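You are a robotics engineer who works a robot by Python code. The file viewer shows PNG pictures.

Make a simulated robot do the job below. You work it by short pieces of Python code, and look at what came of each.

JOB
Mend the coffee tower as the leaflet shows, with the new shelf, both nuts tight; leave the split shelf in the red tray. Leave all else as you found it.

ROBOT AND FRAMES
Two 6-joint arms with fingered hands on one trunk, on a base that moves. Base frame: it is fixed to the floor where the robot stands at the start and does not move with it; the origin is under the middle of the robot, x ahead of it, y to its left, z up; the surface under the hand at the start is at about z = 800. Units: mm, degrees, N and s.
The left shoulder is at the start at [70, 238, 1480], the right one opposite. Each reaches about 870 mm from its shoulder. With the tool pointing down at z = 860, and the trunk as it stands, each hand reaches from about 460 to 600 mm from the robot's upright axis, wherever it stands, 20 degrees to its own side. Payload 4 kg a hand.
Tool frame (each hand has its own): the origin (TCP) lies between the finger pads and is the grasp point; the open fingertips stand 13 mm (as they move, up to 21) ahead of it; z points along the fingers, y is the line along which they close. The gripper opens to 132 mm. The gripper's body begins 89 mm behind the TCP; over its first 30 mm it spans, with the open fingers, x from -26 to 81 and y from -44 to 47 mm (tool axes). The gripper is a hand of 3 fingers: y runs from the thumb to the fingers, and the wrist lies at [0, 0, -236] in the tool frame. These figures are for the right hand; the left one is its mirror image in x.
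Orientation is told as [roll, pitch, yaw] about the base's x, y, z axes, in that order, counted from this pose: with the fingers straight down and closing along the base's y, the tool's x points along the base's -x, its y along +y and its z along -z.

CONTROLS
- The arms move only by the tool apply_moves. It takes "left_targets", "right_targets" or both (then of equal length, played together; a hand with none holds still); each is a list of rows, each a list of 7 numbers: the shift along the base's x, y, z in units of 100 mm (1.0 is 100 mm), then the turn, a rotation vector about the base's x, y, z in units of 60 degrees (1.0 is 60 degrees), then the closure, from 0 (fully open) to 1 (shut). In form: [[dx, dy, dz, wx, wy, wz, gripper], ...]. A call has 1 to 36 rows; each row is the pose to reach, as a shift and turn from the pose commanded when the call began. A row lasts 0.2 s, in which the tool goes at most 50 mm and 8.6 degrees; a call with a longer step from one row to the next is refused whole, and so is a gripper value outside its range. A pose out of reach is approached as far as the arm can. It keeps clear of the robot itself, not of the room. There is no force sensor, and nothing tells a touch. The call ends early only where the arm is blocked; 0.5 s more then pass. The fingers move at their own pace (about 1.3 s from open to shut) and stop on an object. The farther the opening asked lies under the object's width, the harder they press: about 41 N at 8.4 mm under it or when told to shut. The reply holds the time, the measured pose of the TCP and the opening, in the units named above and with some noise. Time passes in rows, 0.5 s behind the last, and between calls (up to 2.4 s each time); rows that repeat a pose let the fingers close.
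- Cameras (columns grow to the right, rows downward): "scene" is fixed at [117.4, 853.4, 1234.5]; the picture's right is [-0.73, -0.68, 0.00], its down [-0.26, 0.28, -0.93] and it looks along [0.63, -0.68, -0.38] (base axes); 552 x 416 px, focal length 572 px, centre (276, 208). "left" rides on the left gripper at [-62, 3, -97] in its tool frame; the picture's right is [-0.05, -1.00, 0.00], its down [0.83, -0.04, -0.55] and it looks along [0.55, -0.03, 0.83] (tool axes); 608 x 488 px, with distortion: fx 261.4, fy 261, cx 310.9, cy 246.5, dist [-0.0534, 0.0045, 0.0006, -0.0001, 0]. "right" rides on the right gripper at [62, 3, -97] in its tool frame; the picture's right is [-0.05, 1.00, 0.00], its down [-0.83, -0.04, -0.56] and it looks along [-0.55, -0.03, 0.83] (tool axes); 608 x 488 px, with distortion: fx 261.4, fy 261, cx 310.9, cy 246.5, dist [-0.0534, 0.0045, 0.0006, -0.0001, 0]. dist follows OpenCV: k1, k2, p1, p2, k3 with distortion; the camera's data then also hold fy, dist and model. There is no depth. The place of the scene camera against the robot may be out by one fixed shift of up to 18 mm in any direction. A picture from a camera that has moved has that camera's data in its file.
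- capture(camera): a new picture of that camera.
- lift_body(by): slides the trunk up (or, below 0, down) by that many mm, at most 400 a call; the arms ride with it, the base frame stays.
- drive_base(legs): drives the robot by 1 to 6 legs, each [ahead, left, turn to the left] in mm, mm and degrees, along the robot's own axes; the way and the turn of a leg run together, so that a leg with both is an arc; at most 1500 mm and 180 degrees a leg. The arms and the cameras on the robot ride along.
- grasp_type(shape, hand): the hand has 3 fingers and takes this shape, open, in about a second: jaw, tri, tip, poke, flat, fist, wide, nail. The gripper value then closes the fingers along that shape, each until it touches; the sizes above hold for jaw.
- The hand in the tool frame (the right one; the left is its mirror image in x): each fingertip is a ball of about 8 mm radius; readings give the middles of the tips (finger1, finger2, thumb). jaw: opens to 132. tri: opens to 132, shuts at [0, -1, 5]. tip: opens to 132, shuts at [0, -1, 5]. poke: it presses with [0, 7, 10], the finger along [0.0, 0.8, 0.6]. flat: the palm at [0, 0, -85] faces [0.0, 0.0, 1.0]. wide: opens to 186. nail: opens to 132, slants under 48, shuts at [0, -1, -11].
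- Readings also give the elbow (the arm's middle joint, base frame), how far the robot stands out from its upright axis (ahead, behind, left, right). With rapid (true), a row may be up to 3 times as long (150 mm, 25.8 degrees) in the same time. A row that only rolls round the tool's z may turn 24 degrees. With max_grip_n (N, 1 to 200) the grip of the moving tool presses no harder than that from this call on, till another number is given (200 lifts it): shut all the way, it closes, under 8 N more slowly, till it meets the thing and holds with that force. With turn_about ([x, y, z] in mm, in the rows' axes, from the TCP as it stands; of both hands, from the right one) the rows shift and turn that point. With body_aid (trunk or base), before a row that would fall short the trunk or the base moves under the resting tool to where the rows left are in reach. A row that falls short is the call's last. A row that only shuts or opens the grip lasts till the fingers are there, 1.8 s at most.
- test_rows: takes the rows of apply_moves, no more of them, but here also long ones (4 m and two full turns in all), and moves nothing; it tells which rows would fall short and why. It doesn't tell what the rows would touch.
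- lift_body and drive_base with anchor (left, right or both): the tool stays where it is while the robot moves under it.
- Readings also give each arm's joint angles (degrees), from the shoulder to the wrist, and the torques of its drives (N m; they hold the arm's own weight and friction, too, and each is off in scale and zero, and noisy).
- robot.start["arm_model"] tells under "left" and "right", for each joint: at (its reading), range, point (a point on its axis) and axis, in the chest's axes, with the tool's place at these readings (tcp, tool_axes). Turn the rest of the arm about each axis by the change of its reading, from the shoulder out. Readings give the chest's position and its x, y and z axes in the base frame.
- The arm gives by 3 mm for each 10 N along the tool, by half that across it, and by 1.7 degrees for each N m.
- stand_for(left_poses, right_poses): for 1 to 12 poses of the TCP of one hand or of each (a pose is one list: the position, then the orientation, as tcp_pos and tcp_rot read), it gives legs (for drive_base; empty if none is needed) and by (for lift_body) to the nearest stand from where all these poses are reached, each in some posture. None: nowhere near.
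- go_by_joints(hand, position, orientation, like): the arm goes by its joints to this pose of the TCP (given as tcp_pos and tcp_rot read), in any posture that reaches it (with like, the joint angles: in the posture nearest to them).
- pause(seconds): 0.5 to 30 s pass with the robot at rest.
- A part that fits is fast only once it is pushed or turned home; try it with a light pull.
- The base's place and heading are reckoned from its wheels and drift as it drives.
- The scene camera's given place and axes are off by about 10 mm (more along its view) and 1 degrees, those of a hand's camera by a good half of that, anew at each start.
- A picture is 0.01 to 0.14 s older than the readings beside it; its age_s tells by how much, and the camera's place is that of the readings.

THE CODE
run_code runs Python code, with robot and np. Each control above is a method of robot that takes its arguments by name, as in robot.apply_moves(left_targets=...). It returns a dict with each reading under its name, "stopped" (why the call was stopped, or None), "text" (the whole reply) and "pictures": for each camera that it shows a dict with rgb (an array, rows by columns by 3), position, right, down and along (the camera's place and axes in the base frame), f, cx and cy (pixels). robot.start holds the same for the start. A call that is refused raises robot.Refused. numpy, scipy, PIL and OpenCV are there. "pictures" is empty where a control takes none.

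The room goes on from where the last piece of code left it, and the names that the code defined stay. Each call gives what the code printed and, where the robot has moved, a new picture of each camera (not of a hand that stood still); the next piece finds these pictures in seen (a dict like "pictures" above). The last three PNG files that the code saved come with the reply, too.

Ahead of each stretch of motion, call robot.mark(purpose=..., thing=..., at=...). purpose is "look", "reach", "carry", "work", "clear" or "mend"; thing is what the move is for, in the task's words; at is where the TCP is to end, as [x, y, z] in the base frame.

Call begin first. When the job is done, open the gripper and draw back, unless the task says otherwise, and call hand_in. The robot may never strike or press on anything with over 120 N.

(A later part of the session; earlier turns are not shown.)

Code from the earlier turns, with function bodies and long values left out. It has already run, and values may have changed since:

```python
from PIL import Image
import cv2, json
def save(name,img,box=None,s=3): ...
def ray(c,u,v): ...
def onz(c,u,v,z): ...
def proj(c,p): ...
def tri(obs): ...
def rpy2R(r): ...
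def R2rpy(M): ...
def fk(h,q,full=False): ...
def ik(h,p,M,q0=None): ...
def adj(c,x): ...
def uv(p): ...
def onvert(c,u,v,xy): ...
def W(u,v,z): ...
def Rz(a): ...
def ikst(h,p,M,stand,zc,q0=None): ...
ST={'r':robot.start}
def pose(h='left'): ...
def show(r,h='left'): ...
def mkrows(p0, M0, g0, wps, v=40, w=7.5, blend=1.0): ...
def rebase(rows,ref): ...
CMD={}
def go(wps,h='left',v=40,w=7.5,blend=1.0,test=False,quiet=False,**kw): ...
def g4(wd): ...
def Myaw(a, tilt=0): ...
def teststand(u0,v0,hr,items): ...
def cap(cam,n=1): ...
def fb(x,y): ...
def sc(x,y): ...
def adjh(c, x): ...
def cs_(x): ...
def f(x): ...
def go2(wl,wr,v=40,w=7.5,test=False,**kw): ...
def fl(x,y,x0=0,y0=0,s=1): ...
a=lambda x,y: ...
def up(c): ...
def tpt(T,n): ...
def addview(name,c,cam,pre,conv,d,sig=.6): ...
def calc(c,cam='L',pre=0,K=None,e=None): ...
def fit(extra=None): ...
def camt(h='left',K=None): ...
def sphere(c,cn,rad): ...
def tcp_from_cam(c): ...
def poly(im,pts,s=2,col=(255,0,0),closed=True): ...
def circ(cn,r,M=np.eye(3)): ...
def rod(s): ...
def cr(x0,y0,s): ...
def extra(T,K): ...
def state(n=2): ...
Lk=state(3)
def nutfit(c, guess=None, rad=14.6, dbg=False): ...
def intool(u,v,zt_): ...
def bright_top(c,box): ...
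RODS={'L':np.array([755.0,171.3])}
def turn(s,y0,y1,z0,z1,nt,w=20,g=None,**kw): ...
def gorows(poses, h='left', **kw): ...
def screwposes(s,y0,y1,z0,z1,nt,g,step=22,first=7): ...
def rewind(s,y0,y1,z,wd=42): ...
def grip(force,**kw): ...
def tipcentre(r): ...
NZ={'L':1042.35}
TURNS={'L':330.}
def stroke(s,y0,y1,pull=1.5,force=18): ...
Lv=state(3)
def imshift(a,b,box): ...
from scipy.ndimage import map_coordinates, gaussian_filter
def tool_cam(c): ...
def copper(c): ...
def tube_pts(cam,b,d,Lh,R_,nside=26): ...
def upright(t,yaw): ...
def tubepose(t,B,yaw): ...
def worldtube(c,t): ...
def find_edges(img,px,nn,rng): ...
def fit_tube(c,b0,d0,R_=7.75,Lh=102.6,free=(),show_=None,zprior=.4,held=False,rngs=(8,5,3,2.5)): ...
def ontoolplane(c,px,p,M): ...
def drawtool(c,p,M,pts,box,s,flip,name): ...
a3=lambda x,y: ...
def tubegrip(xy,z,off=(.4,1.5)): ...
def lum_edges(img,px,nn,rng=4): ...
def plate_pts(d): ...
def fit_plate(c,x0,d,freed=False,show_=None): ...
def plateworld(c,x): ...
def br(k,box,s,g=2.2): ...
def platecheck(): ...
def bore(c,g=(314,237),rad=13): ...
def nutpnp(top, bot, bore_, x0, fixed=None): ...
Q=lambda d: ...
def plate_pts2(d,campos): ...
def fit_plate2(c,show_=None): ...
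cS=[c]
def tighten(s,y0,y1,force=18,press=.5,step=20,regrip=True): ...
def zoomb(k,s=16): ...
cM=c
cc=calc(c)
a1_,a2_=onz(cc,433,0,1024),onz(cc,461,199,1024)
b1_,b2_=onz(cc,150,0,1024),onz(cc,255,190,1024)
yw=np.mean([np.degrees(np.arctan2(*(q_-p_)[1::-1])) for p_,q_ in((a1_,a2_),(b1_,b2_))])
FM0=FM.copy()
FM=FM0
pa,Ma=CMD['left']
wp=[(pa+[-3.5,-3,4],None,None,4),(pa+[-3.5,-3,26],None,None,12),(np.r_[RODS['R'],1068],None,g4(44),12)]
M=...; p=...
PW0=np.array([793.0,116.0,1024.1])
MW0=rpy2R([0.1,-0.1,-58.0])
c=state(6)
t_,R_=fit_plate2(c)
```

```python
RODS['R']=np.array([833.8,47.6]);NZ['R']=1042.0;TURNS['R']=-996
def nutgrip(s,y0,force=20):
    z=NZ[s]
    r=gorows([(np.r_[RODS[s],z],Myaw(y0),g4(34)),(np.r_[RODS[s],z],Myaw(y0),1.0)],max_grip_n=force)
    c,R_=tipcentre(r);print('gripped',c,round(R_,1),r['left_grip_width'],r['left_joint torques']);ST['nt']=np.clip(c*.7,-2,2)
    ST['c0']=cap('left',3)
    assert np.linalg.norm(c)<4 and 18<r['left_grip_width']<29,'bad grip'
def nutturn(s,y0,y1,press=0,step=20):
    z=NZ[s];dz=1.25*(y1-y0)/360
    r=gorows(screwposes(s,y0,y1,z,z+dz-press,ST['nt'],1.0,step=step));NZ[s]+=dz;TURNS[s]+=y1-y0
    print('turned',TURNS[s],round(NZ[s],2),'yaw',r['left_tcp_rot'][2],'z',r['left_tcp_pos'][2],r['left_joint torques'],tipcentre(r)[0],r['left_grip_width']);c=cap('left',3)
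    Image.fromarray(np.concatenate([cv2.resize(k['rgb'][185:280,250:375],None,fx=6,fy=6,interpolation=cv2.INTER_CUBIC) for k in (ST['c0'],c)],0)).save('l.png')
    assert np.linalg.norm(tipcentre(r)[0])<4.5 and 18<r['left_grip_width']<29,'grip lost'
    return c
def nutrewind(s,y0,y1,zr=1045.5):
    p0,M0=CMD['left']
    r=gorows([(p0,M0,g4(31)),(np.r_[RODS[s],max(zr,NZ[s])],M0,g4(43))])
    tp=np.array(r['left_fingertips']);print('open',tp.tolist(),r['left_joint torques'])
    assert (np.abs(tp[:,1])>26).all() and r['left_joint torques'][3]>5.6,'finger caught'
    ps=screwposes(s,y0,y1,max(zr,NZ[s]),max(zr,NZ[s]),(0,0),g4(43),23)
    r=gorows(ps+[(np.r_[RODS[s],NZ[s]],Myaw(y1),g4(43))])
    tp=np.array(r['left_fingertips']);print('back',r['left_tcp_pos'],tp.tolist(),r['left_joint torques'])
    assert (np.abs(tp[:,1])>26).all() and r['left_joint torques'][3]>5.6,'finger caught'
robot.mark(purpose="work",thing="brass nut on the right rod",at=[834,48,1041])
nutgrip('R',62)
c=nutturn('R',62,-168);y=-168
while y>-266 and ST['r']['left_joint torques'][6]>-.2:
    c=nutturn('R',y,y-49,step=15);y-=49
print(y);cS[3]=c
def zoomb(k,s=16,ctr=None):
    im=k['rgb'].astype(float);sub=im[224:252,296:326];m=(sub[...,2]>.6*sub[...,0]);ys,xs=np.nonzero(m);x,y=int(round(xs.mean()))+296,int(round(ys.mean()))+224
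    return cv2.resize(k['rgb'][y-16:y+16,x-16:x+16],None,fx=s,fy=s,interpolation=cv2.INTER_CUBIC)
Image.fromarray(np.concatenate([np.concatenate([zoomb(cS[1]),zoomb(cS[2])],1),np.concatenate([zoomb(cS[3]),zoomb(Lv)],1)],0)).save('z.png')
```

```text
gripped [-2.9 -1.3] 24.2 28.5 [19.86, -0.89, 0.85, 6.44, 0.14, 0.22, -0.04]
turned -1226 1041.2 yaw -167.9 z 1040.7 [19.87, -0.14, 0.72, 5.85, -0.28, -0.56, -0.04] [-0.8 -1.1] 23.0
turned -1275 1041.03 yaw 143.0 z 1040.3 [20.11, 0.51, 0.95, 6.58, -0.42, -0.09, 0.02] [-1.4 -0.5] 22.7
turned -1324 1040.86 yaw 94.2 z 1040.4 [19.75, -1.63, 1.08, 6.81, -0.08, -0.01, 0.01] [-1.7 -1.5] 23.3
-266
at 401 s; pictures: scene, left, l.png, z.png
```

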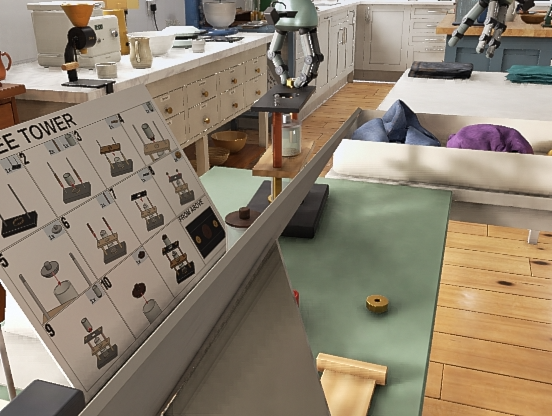

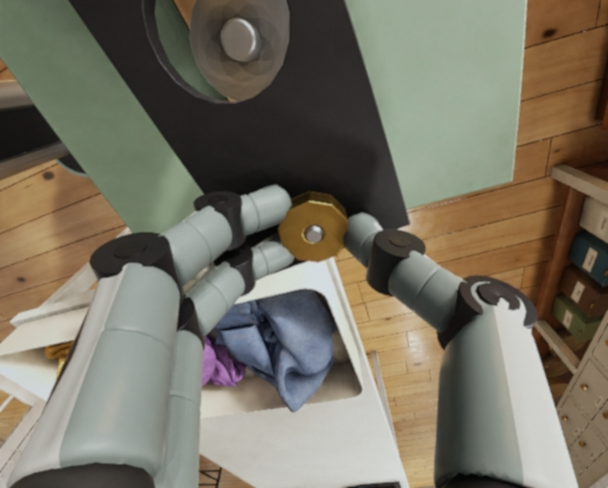

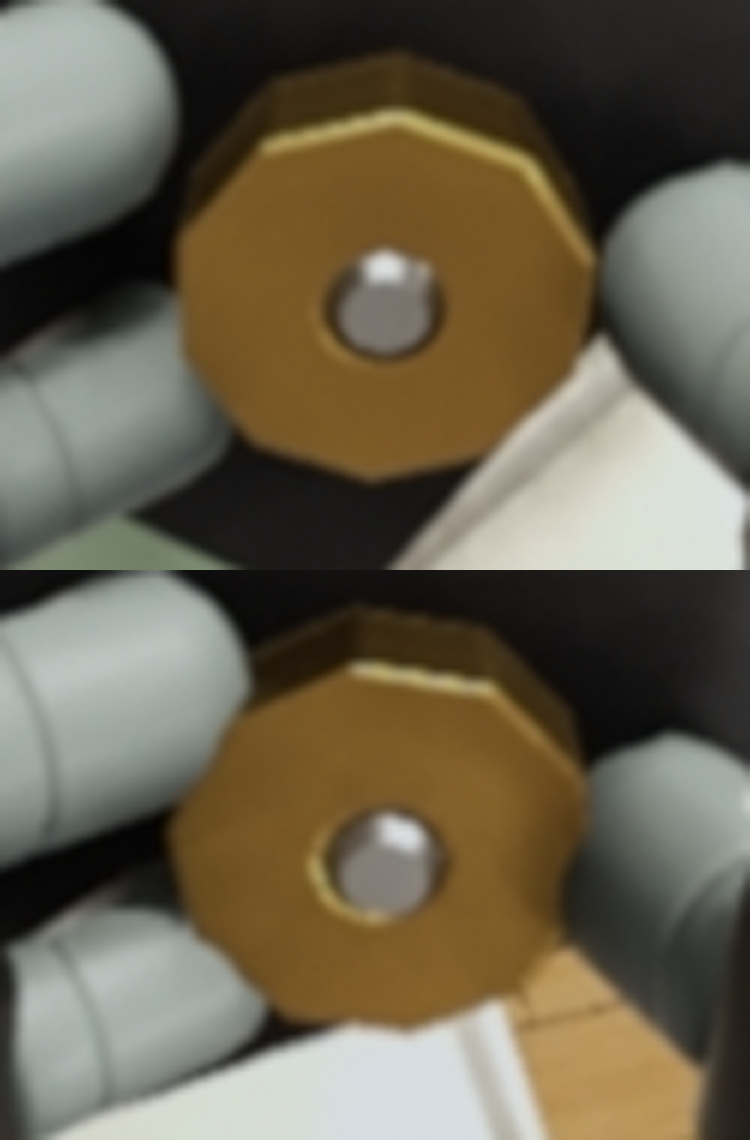

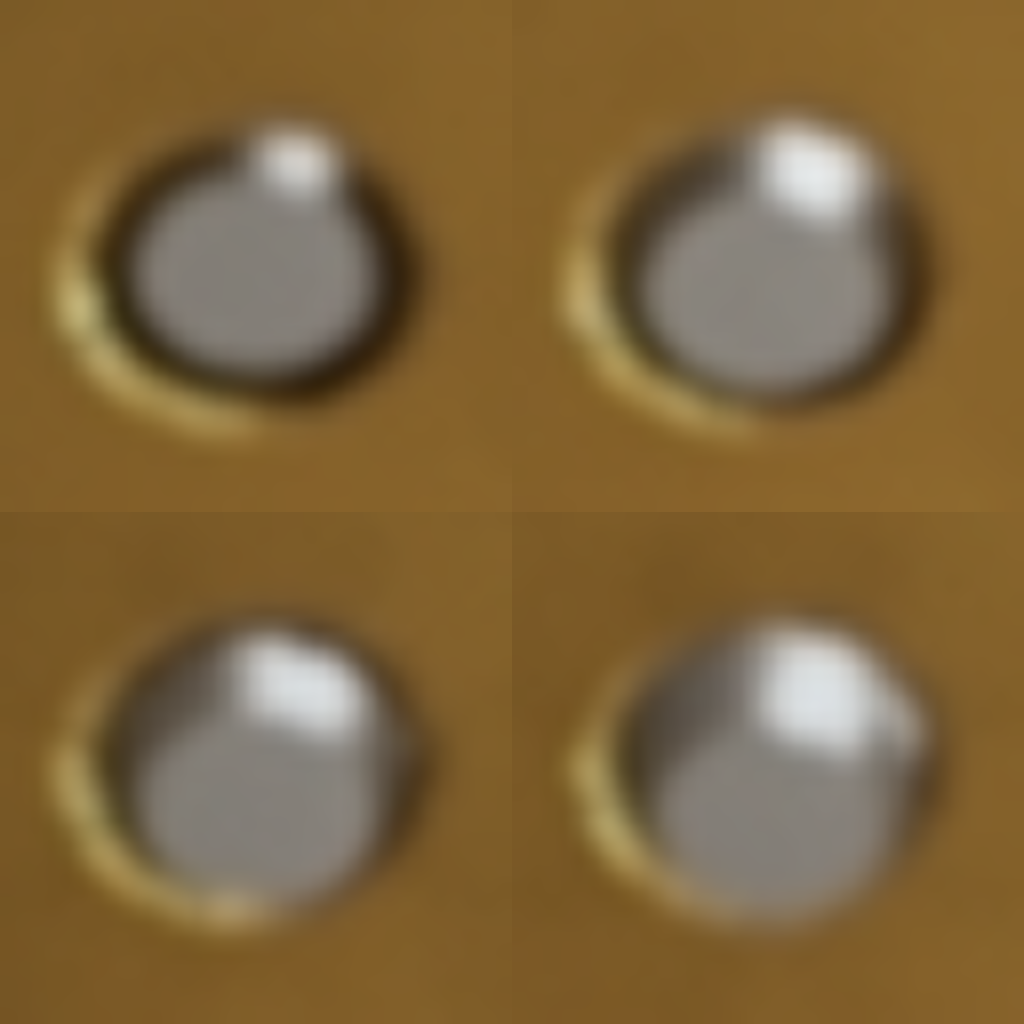

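```python
RODS['R']=np.array([834.1,48.0]);NZ['R']=1041.4
nutrewind('R',-266,-41)
c=state(3);print(fit_plate2(c)[0]);save('a.png',c['rgb'],(240,170,380,290),6)
def nutgrip(s,y0,force=20):
    z=NZ[s]
    r=gorows([(np.r_[RODS[s],z],Myaw(y0),g4(34)),(np.r_[RODS[s],z],Myaw(y0),1.0),(np.r_[RODS[s],z],Myaw(y0),1.0)],max_grip_n=force)
    c,R_=tipcentre(r);print('gripped',c,round(R_,1),r['left_grip_width'],r['left_joint torques']);ST['nt']=np.clip(c*.7,-2,2)
    ST['c0']=cap('left',3)
    assert np.linalg.norm(c)<4 and 18<r['left_grip_width']<30,'bad grip'
nutgrip('R',-41,22)
y=-41;seq=[]
while y>-140 and ST['r']['left_joint torques'][6]>-.2:
    c=nutturn('R',y,y-30,step=12);y-=30;seq.append(c)
print(y)
Image.fromarray(np.concatenate([cv2.resize(k['rgb'][185:280,265:360],None,fx=3,fy=3,interpolation=cv2.INTER_CUBIC) for k in [ST['c0']]+seq],1)).save('z.png')
```

```text
open [[-11.2, 28.8, 4.4], [12.0, 28.7, 5.2], [-0.2, -29.7, 2.3]] [19.65, -1.06, 0.96, 6.1, 0.07, -0.02, 0.0]
back [835.5, 48.6, 1041.8] [[-11.2, 28.8, 4.4], [12.0, 28.7, 5.2], [-0.4, -31.0, 4.2]] [19.99, -1.38, 0.76, 6.42, 0.18, -0.02, -0.03]
  cam-tcp [ 835.33   49.49 1041.41] rpy [  0.21   0.29 -40.74] minus cmd [1.23 1.49 0.01] drot [0.35 0.08 0.26]
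plate d [-0.02  0.   -0.11  0.01 -0.01  0.31] inl 22 / 22 holes(tool) L [149.92  46.31  18.29] R [ 0.82 -0.9  17.04]
[75.4 22.7 17.7]
gripped [-1.   1.4] 20.3 27.3 [21.14, -0.04, 0.88, 7.34, -0.35, 0.69, 0.03]
turned -1354 1041.3 yaw -71.0 z 1040.4 [20.77, -0.94, 0.95, 7.27, -0.09, 0.32, -0.04] [-1.8  1.7] 26.7
turned -1384 1041.19 yaw -100.9 z 1039.2 [20.79, -2.48, 0.75, 7.11, 0.28, 0.36, 0.0] [-1.8  1.7] 26.5
turned -1414 1041.09 yaw -130.7 z 1040.8 [19.73, -2.45, 1.03, 6.2, 0.35, -0.38, -0.01] [-1.7  2.3] 26.1
turned -1444 1040.98 yaw -160.7 z 1039.7 [18.41, -1.71, 1.02, 6.37, 0.3, -0.89, -0.08] [-1.7  2.3] 26.1
-161
at 412 s; pictures: scene, left, a.png, l.png, z.png
```

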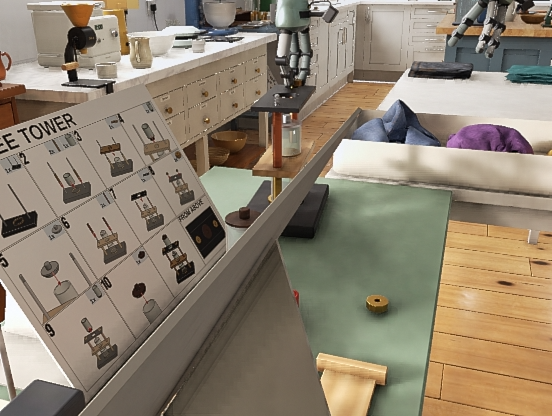

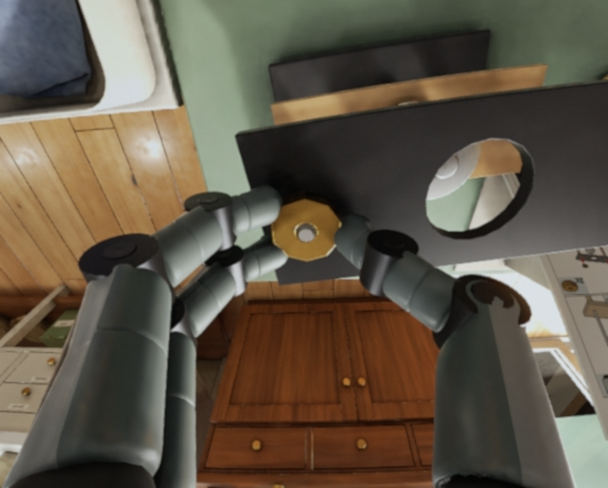

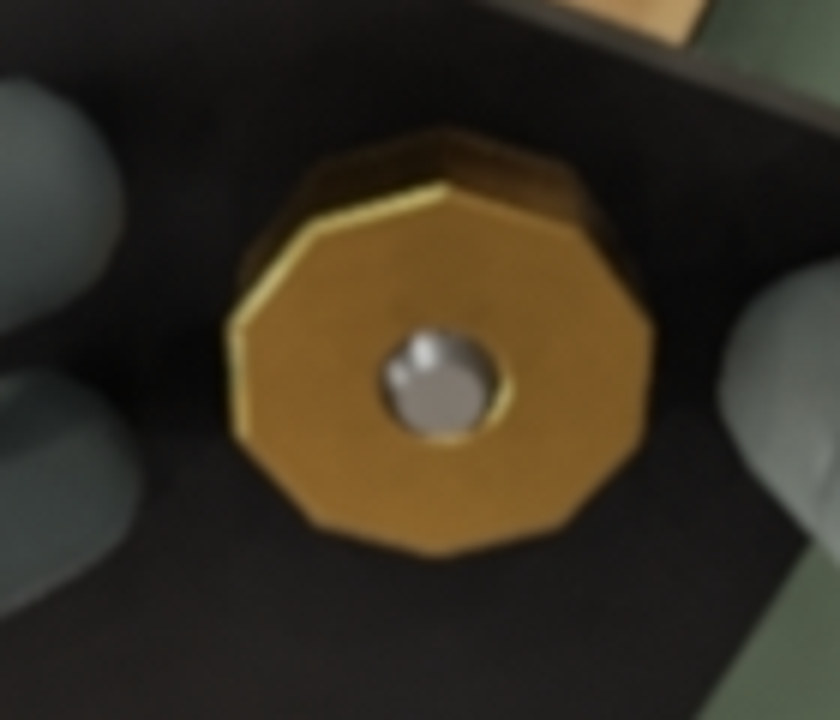

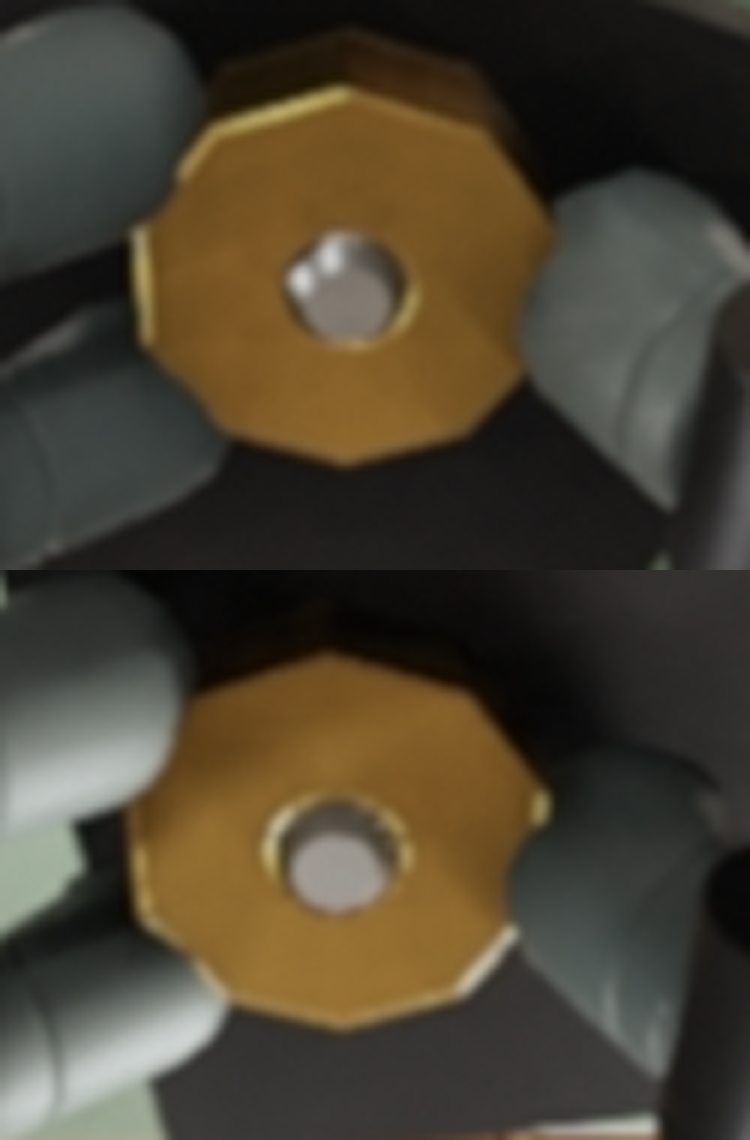

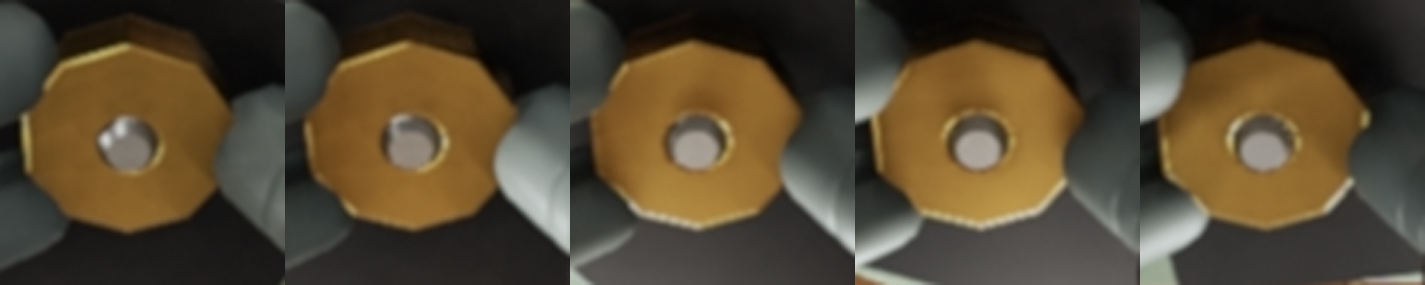

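```python
def toweryaw(c):
    t_,R_=fit_plate2(c);p,M=tcp_from_cam(c);print('   tower',p+M@t_,R2rpy(M@R_))
toweryaw(c)
while y>-260 and ST['r']['left_joint torques'][6]>-.2:
    c=nutturn('R',y,y-26,step=12);y-=26;seq.append(c);toweryaw(c)
print(y)
Image.fromarray(np.concatenate([cv2.resize(k['rgb'][185:280,265:360],None,fx=3,fy=3,interpolation=cv2.INTER_CUBIC) for k in seq[3:]],1)).save('z.png')
```

```text
plate d [0.29 0.24 0.93 0.15 0.64 0.92] inl 59 / 77 holes(tool) L [ -33.01 -152.42   15.84] R [-1.2   0.71 16.88]
   tower [ 793.4  115.9 1023.2] [  0.8  -0.1 -58.9]
turned -1470 1040.89 yaw 173.1 z 1040.1 [19.08, -1.79, 0.99, 6.33, 0.13, -0.58, -0.04] [-1.8  1.5] 25.4
plate d [ 2.57 -1.29 -0.59  0.5   0.4   1.58] inl 66 / 69 holes(tool) L [ -96.17 -123.53   15.01] R [-1.49  0.95 16.42]
   tower [ 795.7  117.  1024.7] [  0.7   0.1 -59.6]
turned -1496 1040.8 yaw 147.0 z 1040.4 [19.24, -1.03, 0.79, 5.61, -0.21, -1.08, -0.05] [-1.8  1.5] 25.3
plate d [ 0.86 -0.75 -0.83  0.22  0.18  0.89] inl 50 / 54 holes(tool) L [-142.4   -67.3    15.35] R [-1.64  0.88 15.8 ]
   tower [ 794.1  116.2 1024.9] [  0.4  -0.2 -58.9]
turned -1522 1040.71 yaw 121.0 z 1040.5 [17.73, -1.24, 1.16, 5.71, -0.14, -0.98, -0.11] [-1.8  1.5] 25.3
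plate d [ 1.24 -1.85 -1.06  0.03  0.    0.78] inl 42 / 48 holes(tool) L [-158.01    0.91   14.56] R [-1.61  0.62 15.6 ]
   tower [ 795.2  115.9 1025.2] [  0.1  -0.1 -58.8]
turned -1548 1040.62 yaw 95.0 z 1040.1 [19.12, -0.48, 1.11, 6.09, -0.08, -0.7, -0.11] [-2.6  1.2] 25.3
plate d [-0.03 -2.48 -0.49  0.06  0.13  0.99] inl 43 / 51 holes(tool) L [-142.32   69.36   15.96] R [-1.84  0.61 15.7 ]
   tower [ 795.5  116.2 1024.6] [  0.1  -0.2 -59. ]
-265
at 415 s; pictures: scene, left, l.png, z.png
```

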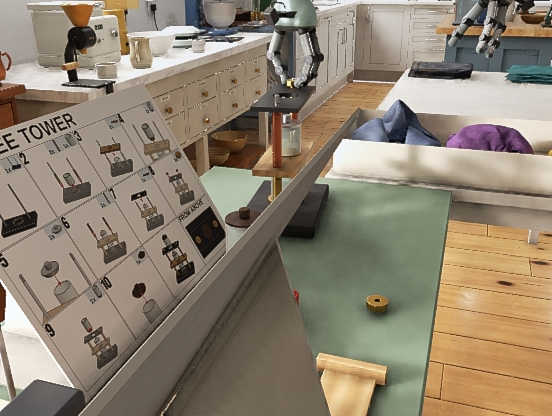

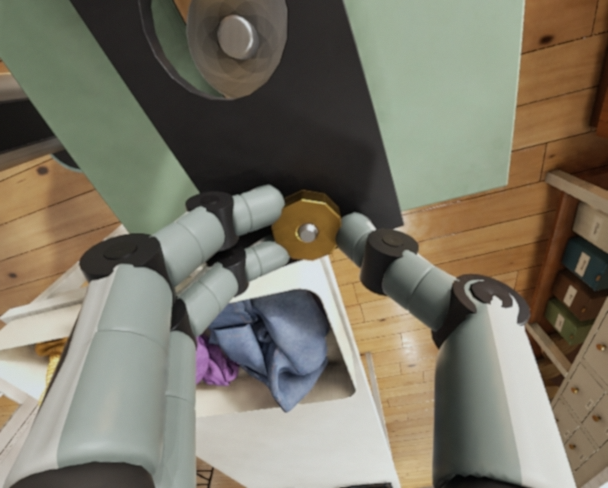

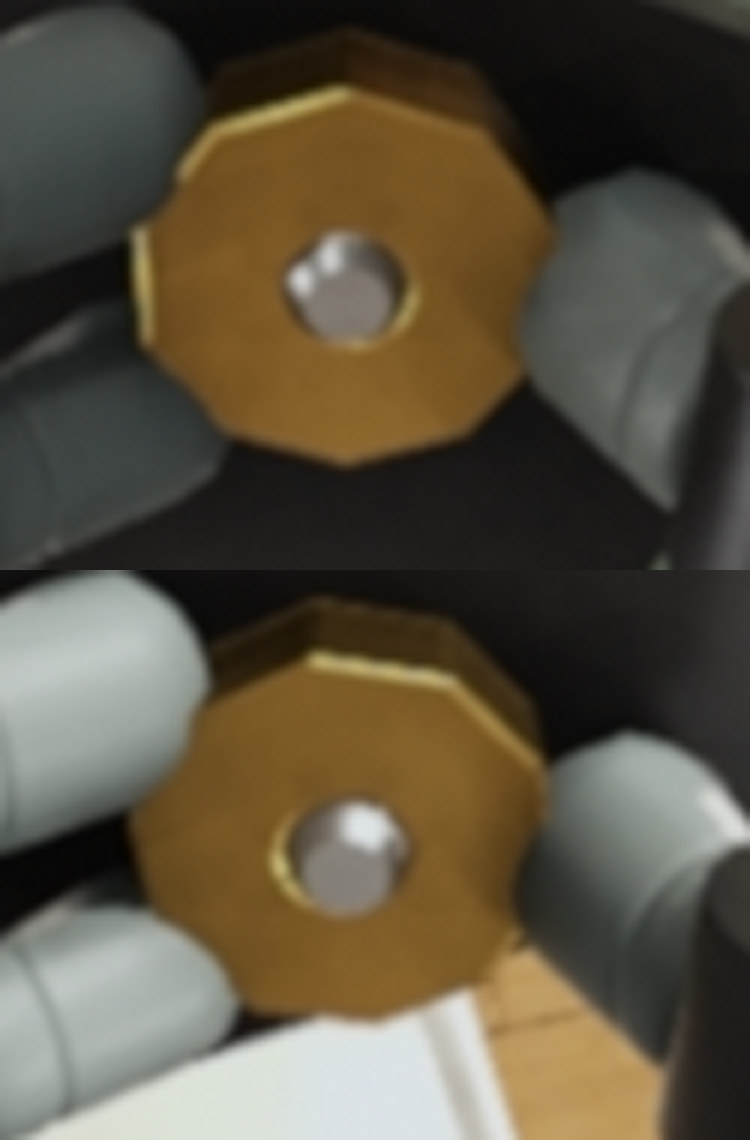

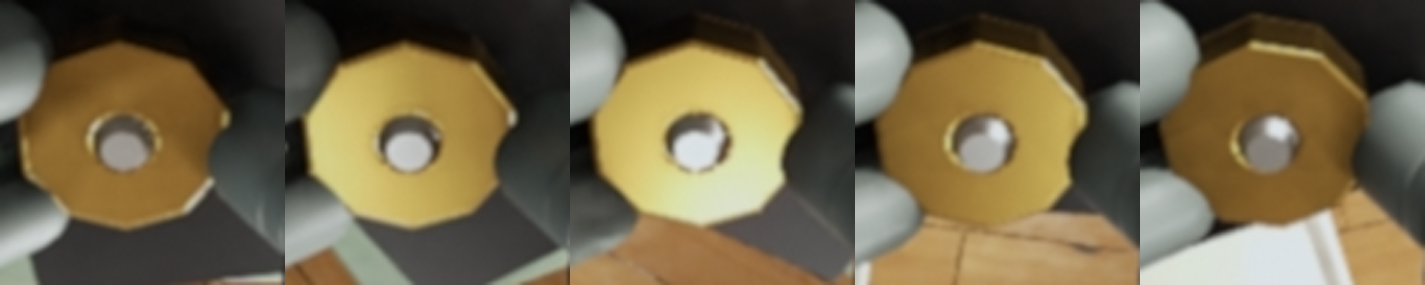

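```python
NZ['R']=1041.5;RODS['R']=np.array([834.5,48.0])
nutrewind('R',-265,-114)
nutgrip('R',-114,28)
y=-114;seq=[ST['c0']];toweryaw(ST['c0'])
while y>-190 and ST['r']['left_joint torques'][6]>-.24:
    c=nutturn('R',y,y-15,step=8);y-=15;seq.append(c);toweryaw(c)
print(y)
Image.fromarray(np.concatenate([cv2.resize(k['rgb'][185:280,265:360],None,fx=3,fy=3,interpolation=cv2.INTER_CUBIC) for k in seq],1)).save('z.png')
```

```text
open [[-12.2, 28.9, 5.1], [11.6, 28.6, 5.6], [0.7, -30.6, 3.9]] [19.85, -1.85, 1.05, 6.06, 0.12, 0.01, -0.02]
back [834.0, 47.6, 1041.6] [[-12.2, 28.9, 5.1], [11.6, 28.6, 5.6], [0.7, -30.6, 3.9]] [19.5, -0.81, 0.88, 6.56, 0.19, -0.01, -0.06]
gripped [-1.3  1.2] 19.9 25.2 [20.73, -1.36, 1.02, 7.74, 0.3, 0.64, 0.05]
plate d [ 1.48  0.06 -0.    0.   -0.02  0.33] inl 39 / 40 holes(tool) L [  89.85 -129.23   18.57] R [ 1.51 -0.17 17.65]
   tower [ 793.7  117.3 1024.1] [  0.1  -0.1 -58.3]
turned -1563 1041.45 yaw -128.8 z 1042.4 [20.03, -1.05, 1.02, 7.12, 0.15, 0.06, -0.15] [-1.6  1.6] 23.9
plate d [1.6  0.51 0.82 0.36 0.22 1.03] inl 54 / 75 holes(tool) L [  54.56 -146.31   17.65] R [ 0.38  0.41 18.78]
   tower [ 794.4  116.9 1023.3] [  0.2   0.3 -59. ]
turned -1578 1041.4 yaw -143.7 z 1040.9 [19.73, -0.82, 0.89, 6.36, 0.14, 0.19, -0.16] [-2.7  2. ] 23.7
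plate d [ 1.48 -0.7   0.48 -0.02  0.2   1.04] inl 51 / 65 holes(tool) L [  14.13 -155.55   18.38] R [-0.28  0.18 18.23]
   tower [ 793.8  117.4 1023.6] [  0.3  -0.1 -59. ]
turned -1593 1041.34 yaw -158.7 z 1040.8 [18.55, -1.98, 0.76, 5.6, 0.49, -0.28, -0.14] [-2.7  2. ] 23.7
plate d [ 3.75 -0.38 -0.32  0.17  0.63  1.83] inl 66 / 73 holes(tool) L [ -24.5  -154.26   17.63] R [-0.44  0.28 18.13]
   tower [ 796.4  117.7 1024.4] [  0.8  -0.  -59.8]
turned -1608 1041.29 yaw -173.7 z 1040.8 [18.4, -1.37, 0.86, 5.6, 0.14, -0.18, -0.19] [-2.7  2. ] 23.8
plate d [ 3.41 -0.32 -0.3   0.7   0.68  1.65] inl 60 / 80 holes(tool) L [ -64.63 -142.27   16.96] R [-0.67  0.45 18.13]
   tower [ 796.4  116.7 1024.4] [  1.    0.3 -59.6]
turned -1623 1041.24 yaw 171.4 z 1040.8 [17.63, -1.62, 1.09, 5.0, 0.34, -0.56, -0.32] [-2.6  1.9] 23.8
plate d [ 2.45 -0.79  1.19  0.27  0.37  1.06] inl 62 / 68 holes(tool) L [-101.15 -119.53   16.77] R [-1.2   0.77 17.1 ]
   tower [ 795.5  116.4 1022.9] [  0.6  -0.1 -59.1]
-189
at 425 s; pictures: scene, left, l.png, z.png
```

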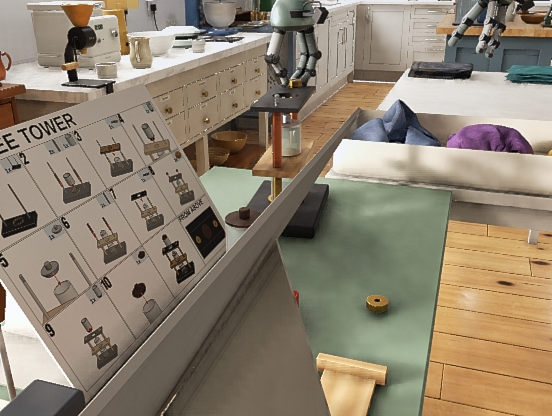

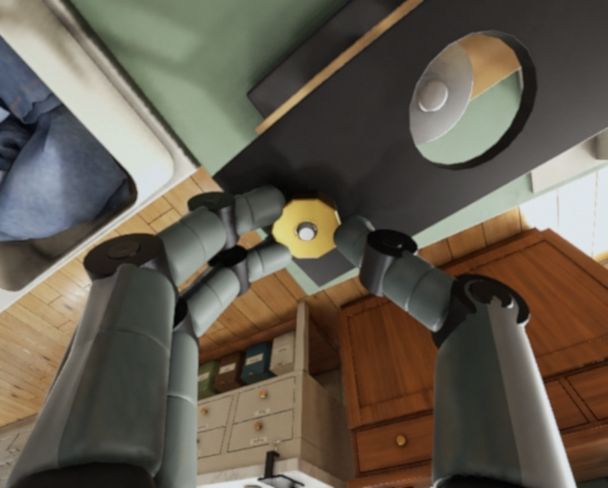

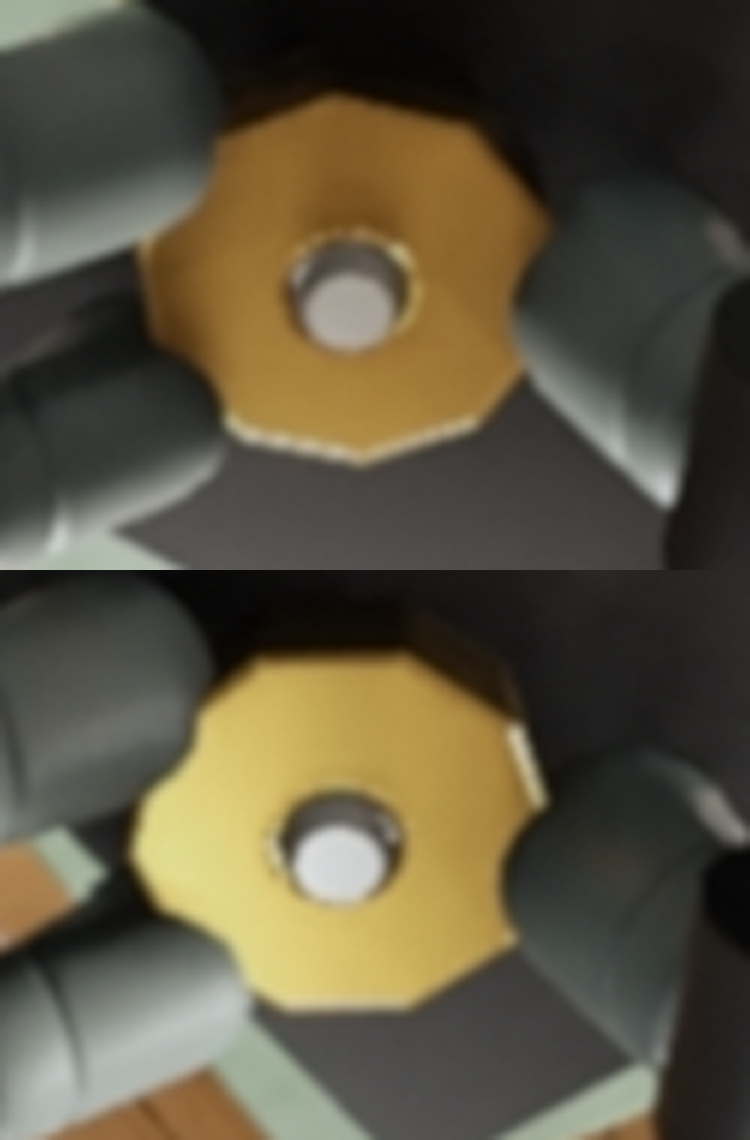

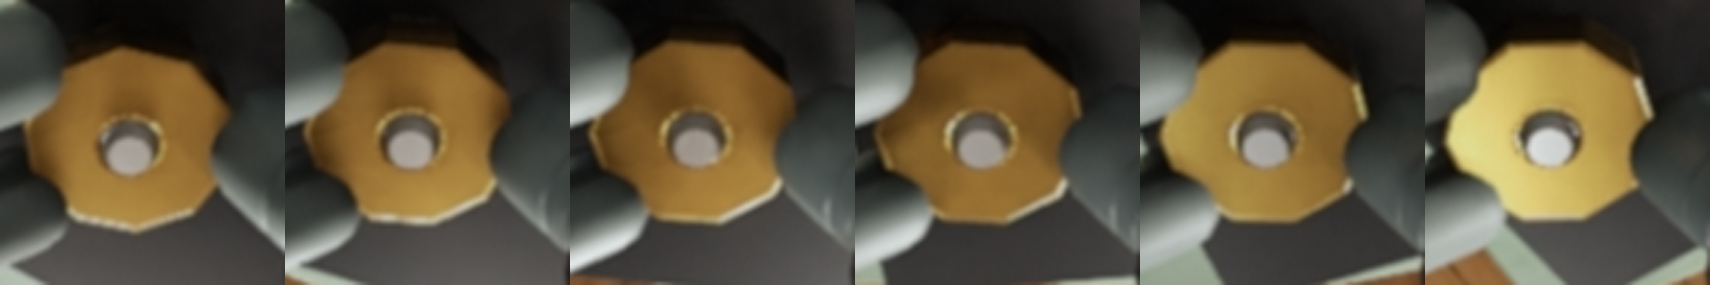

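```python
def nutangle(c,g=(307,231)):
    # rotation of the decagon in the tool frame (deg, mod 36), from its top face outline against its mean colour
    cam=camt();im=gaussian_filter(c['rgb'].astype(float),(.6,.6,0));L=im[...,0]-.8*im[...,2]
    ctr=intool(*g,1.0);best=None
    def score(x):
        a_=np.radians(x[3]+180+36*np.arange(11));V=np.stack([x[0]+15*np.cos(a_),x[1]+15*np.sin(a_),a_*0+x[2]],1)
        tt=np.linspace(.1,.9,7)[:,None,None];P=(V[:-1]*(1-tt)+V[1:]*tt).reshape(-1,3);C=np.r_[x[:3]]
        pi,po=proj(cam,C+(P-C)*.965),proj(cam,C+(P-C)*1.035)
        return (map_coordinates(L,pi.T[::-1],order=1)-map_coordinates(L,po.T[::-1],order=1)).mean()
    from scipy.optimize import minimize
    for a0 in range(0,36,6):
        x0=np.r_[ctr,a0];o=minimize(lambda x:-score(x),x0,method='Nelder-Mead',options=dict(initial_simplex=np.vstack([x0,x0+np.diag([.8,.8,1,3])]),xatol=.02,fatol=.01))
        if best is None or o.fun<best.fun: best=o
    x=best.x;yaw=R2rpy(tcp_from_cam(c)[1])[2];return x[:3],x[3]%36,(yaw-x[3])%36
for k in seq: print(nutangle(k))
print('ref',nutangle(Lv,(309,237)))
NZ['R']+=.5
for i in range(3):
    c=nutturn('R',y,y-8,step=8);y-=8;seq.append(c);toweryaw(c);print(nutangle(c))
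    if ST['r']['left_joint torques'][6]<-.5: break
print(y)
```

```text
(array([-0.6,  0.8,  1.8]), np.float64(28.04561625676511), np.float64(2.0130724193222136))
(array([-1.4,  1.5,  2.1]), np.float64(20.566386012944008), np.float64(30.672169519432998))
(array([-2. ,  1.5,  1.5]), np.float64(18.67832403394916), np.float64(17.566979290936274))
(array([-1.9,  1.4,  1.3]), np.float64(19.017464405868573), np.float64(2.3001425558917674))
(array([-1.8,  1.3,  1.6]), np.float64(15.530456504925038), np.float64(26.68172686826435))
(array([-1.5,  1.4,  2.6]), np.float64(12.504386716898935), np.float64(14.714929219808425))
ref (array([0.6, 0.4, 1. ]), np.float64(0.3861431710441573), np.float64(22.75157913505764))
turned -1631 1041.71 yaw 163.7 z 1041.2 [17.68, -1.54, 0.84, 4.96, 0.31, -0.63, -0.31] [-3.   1.8] 23.8
plate d [ 2.05 -1.61  0.63  0.31  0.37  1.36] inl 63 / 69 holes(tool) L [-115.68 -105.98   16.68] R [-1.37  0.77 17.19]
   tower [ 795.4  117.  1023.5] [  0.6  -0.2 -59.4]
(array([-1.5,  1.4,  2.7]), np.float64(11.537447600807882), np.float64(8.149032129070662))
turned -1639 1041.68 yaw 155.5 z 1041.4 [18.53, -0.9, 0.86, 6.01, 0.04, -0.66, -0.33] [-3.   1.8] 23.8
plate d [ 2.65 -1.6  -0.03  0.15  0.28  1.44] inl 54 / 56 holes(tool) L [-129.6   -88.75   16.25] R [-1.45  0.9  16.84]
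   tower [ 796.1  116.4 1024.1] [  0.4  -0.3 -59.4]
(array([-1.4,  1.4,  2.9]), np.float64(11.909067175962361), np.float64(35.62862413189805))
turned -1647 1041.66 yaw 147.3 z 1042.0 [17.44, -0.41, 0.94, 4.72, -0.41, -1.98, -0.14] [-4.4  1.7] 23.7
Traceback (most recent call last):
  File "code122", line 20, in <module>
    c=nutturn('R',y,y-8,step=8);y-=8;seq.append(c);toweryaw(c);print(nutangle(c))
  File "code118", line 14, in nutturn
    assert np.linalg.norm(tipcentre(r)[0])<4.5 and 18<r['left_grip_width']<29,'grip lost'
           ^^^^^^^^^^^^^^^^^^^^^^^^^^^^^^^^^^^^^^^^^^^^^^^^^^^^^^^^^^^^^^^^^^
AssertionError: grip lost
at 427 s; pictures: scene, left, l.png
```

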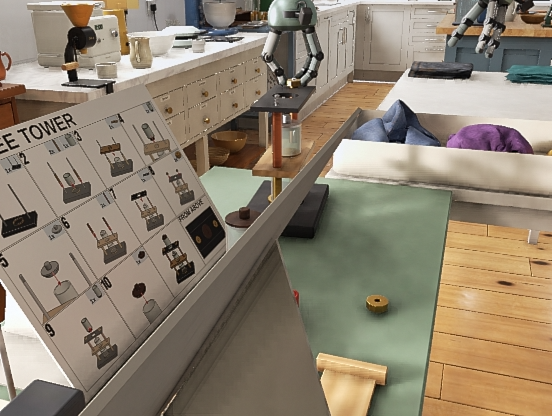

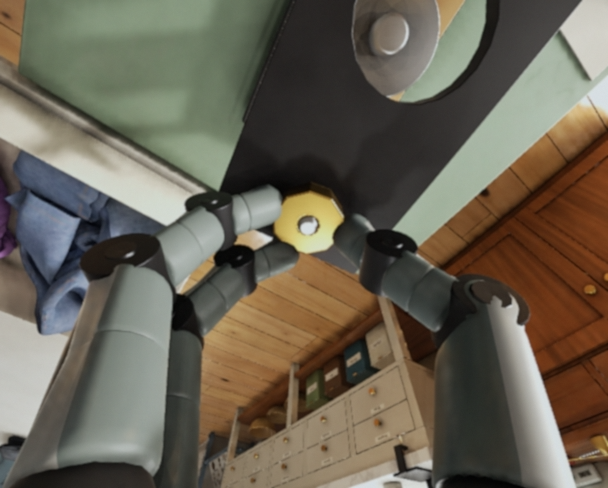

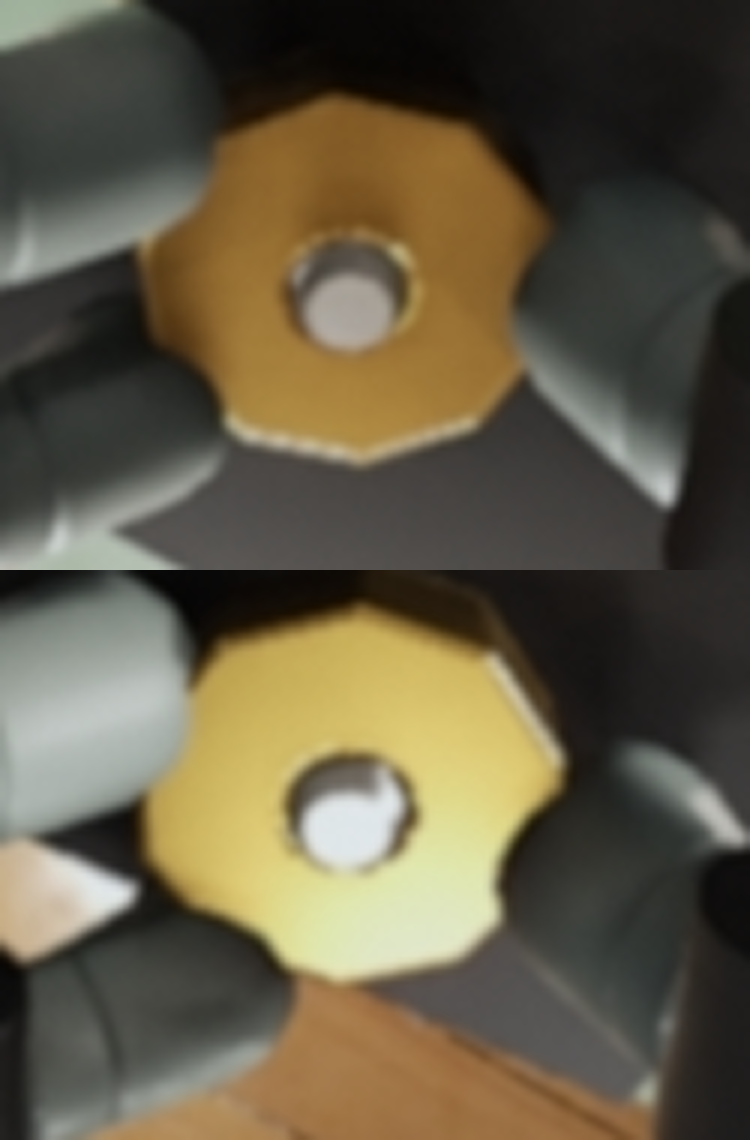

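```python
c=cap('left',3);print(nutangle(c,(308,225)));toweryaw(c)
p0,M0=CMD['left'];y=R2rpy(M0)[2]-360;print(y)
r=gorows([(p0,M0,g4(31)),(np.r_[RODS['R'],1042.3],M0,g4(43))]);show(r)
c=state(10);cT=c;print(nutangle(c,(310,235)));toweryaw(c)
Image.fromarray(np.concatenate([zoomb(c),zoomb(Lv),zoomb(Lk)],1)).save('z.png')
save('a.png',c['rgb'],(240,170,380,290),6)
rr=cap('right',6);save('r.png',up(rr),(210,115,275,185),12)
```

```text
(array([-4. ,  0.9,  3.1]), np.float64(35.92233798335997), np.float64(3.352613108479005))
plate d [ 0.86 -0.98  0.17  0.14  0.23  0.85] inl 44 / 48 holes(tool) L [-144.75  -68.49   15.55] R [-4.33  0.35 16.82]
   tower [ 794.3  116.4 1023.9] [  0.3  -0.2 -58.8]
-213.0
t 428.1 left pos [ 833.8   48.2 1041.5] uv [ 783.9 -288.3 1041.5] rot [0.2, -0.1, 147.1] w 43.0 stopped None
  q [56.5, -9.4, 0.0, 29.5, -5.1, -86.4, -114.4] tq [19.69, -1.57, 1.02, 6.35, 0.12, 0.04, 0.04] tips [[-11.4, 29.7, 6.1], [12.1, 29.7, 4.8], [0.0, -30.1, 3.2]] chest [175.6, -86.0, 1478.4]
  cam-tcp [ 834.86   49.32 1042.27] rpy [  0.14  -0.03 147.16] minus cmd [ 0.36  1.32 -0.03] drot [-0.1   0.1   0.16]
(array([1. , 0.3, 2. ]), np.float64(1.1631948669075078), np.float64(1.9943962209571566))
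plate d [ 2.59 -0.98 -0.7   0.23  0.12  0.63] inl 52 / 55 holes(tool) L [-139.14  -68.36   17.52] R [ 1.69 -0.33 17.32]
   tower [ 795.7  115.4 1024.8] [  0.4  -0.1 -58.6]
at 428 s; pictures: scene, left, z.png, a.png, r.png
```

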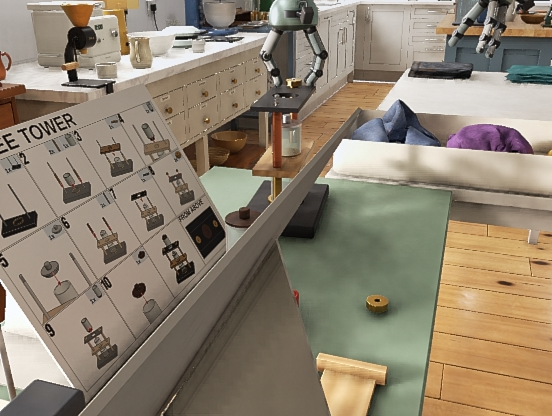

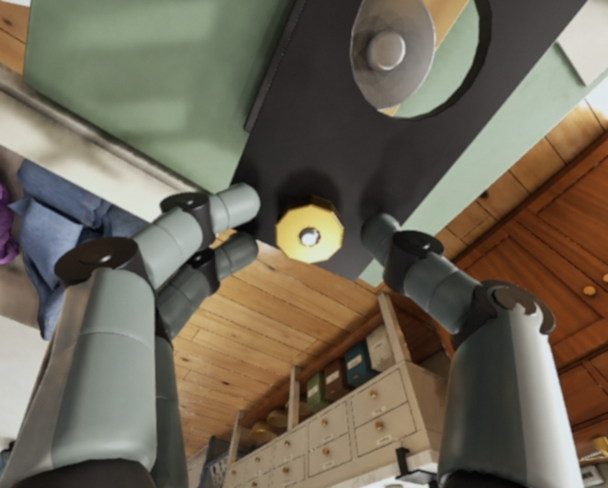

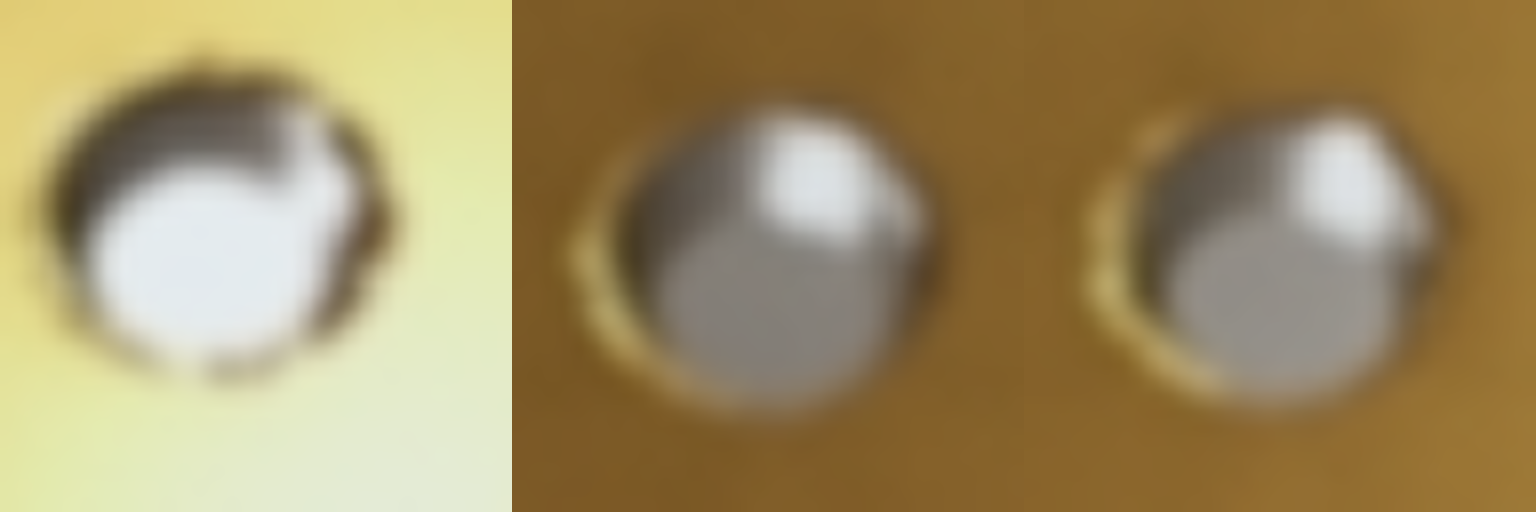

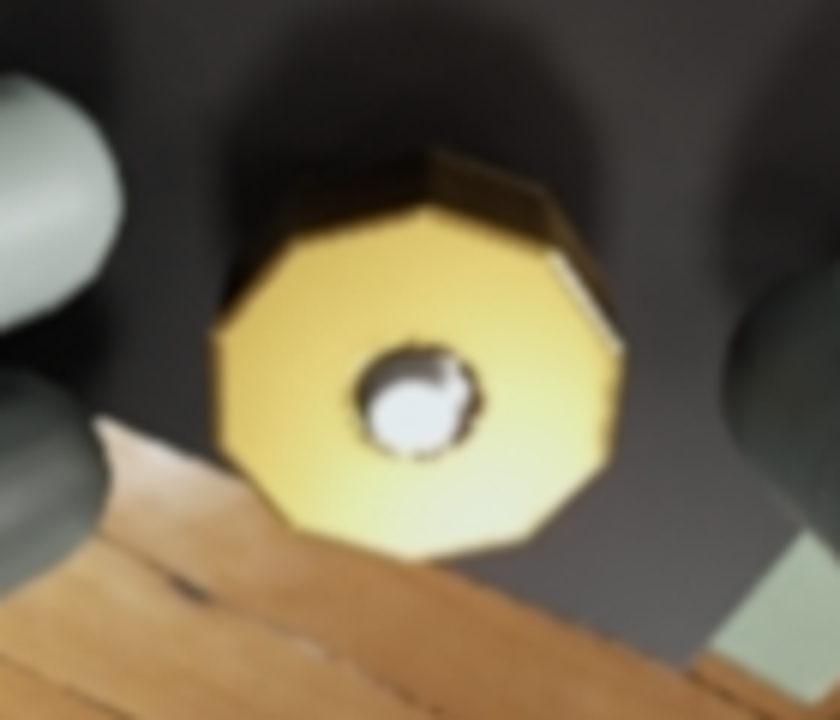

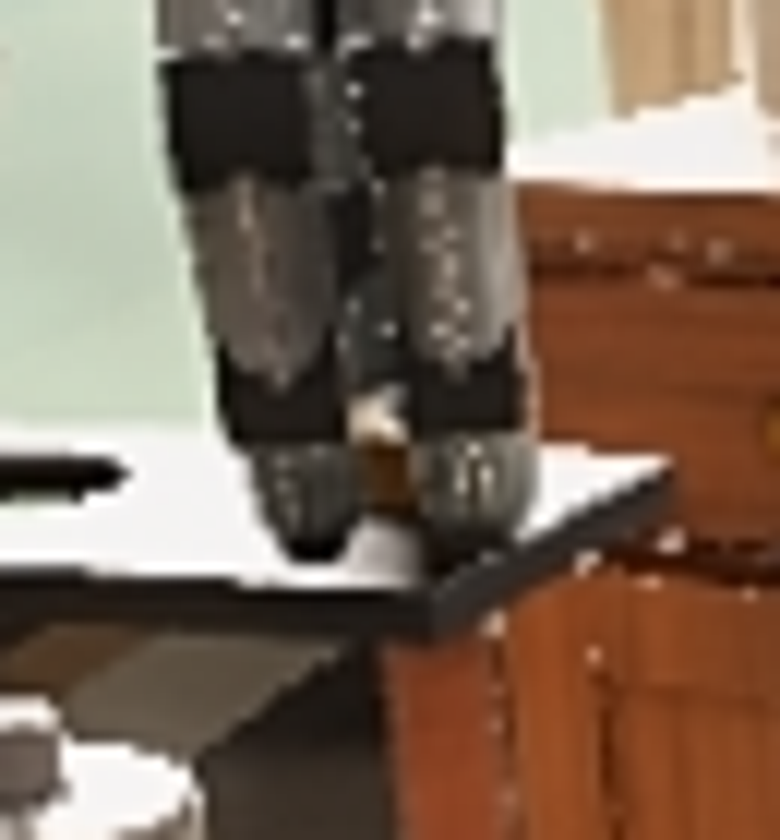

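```python
NZ['R']=1041.5;y=-213
nutgrip('R',y,36);ST['nt']=np.array([.8,.3])
seq2=[ST['c0']];print(nutangle(ST['c0'],(308,234)))
for i in range(5):
    c=nutturn('R',y,y-7,step=7);y-=7;seq2.append(c);toweryaw(c);na=nutangle(c,(308,232));print('   nut',na)
    if ST['r']['left_joint torques'][6]<-.5 or na[0][0]<-2.6: break
print(y)
Image.fromarray(np.concatenate([cv2.resize(k['rgb'][185:280,265:360],None,fx=3,fy=3,interpolation=cv2.INTER_CUBIC) for k in seq2],1)).save('z.png')
```

```text
gripped [2.9 1.4] 20.1 26.2 [20.69, -2.81, 1.03, 6.86, 0.76, 0.42, -0.03]
(array([2.6, 1.3, 2.1]), np.float64(0.4605112542995388), np.float64(2.83473197725516))
turned -1654 1041.48 yaw 140.3 z 1040.0 [18.91, -3.46, 0.9, 6.75, 0.54, -0.17, -0.11] [1.  1.6] 26.0
plate d [ 2.68 -0.98  0.33  0.31 -0.19  0.74] inl 56 / 59 holes(tool) L [-146.31  -49.9    15.  ] R [ 1.6   0.9  15.97]
   tower [ 795.7  115.  1023.8] [  0.3   0.2 -58.7]
   nut (array([2.2, 1.3, 2.8]), np.float64(26.721364552637112), np.float64(5.491756387657517))
turned -1661 1041.45 yaw 133.4 z 1041.0 [18.63, -2.24, 0.98, 6.15, 0.11, -0.82, -0.21] [0.5 1.5] 25.2
plate d [ 1.8  -1.29 -1.12  0.12 -0.07  0.7 ] inl 44 / 51 holes(tool) L [-152.64  -32.44   15.82] R [ 0.28  0.38 15.96]
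   tower [ 795.2  115.6 1025.2] [  0.2  -0.  -58.7]
   nut (array([0.9, 0.8, 3.1]), np.float64(22.337772202906628), np.float64(3.075531737579297))
turned -1668 1041.43 yaw 126.8 z 1040.0 [19.29, -0.77, 0.85, 5.6, 0.03, -0.64, -0.32] [-0.6  1.1] 25.2
plate d [ 1.67 -1.72 -0.11  0.11 -0.11  1.2 ] inl 48 / 53 holes(tool) L [-155.81  -15.79   15.81] R [-0.25  0.35 16.18]
   tower [ 795.4  115.7 1024.2] [  0.2   0.  -59.2]
   nut (array([0.2, 0.9, 3.1]), np.float64(17.86318361621445), np.float64(0.8560041302102945))
turned -1675 1041.4 yaw 119.8 z 1040.2 [19.45, -0.66, 0.88, 6.56, -0.08, -0.91, -0.4] [-1.4  1.4] 25.1
plate d [ 1.86 -1.79  0.3   0.04 -0.1   1.42] inl 40 / 44 holes(tool) L [-156.89    2.71   16.15] R [-0.5   0.43 16.41]
   tower [ 795.5  115.3 1023.8] [  0.1  -0.  -59.4]
   nut (array([-0.5,  1.1,  2.7]), np.float64(13.699089503859792), np.float64(34.04324829731148))
turned -1682 1041.38 yaw 112.9 z 1039.5 [18.71, 0.02, 0.94, 5.51, -0.44, -1.23, -0.46] [-1.4  1.4] 25.1
plate d [ 0.92 -2.2  -0.09  0.05 -0.05  1.31] inl 41 / 46 holes(tool) L [-155.89   21.59   16.19] R [-0.92  0.52 16.46]
   tower [ 795.4  116.  1024.2] [  0.2  -0.1 -59.3]
   nut (array([-0.8,  1.3,  2.7]), np.float64(12.381472578792382), np.float64(28.569887089364443))
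-248
at 433 s; pictures: scene, left, l.png, z.png
```

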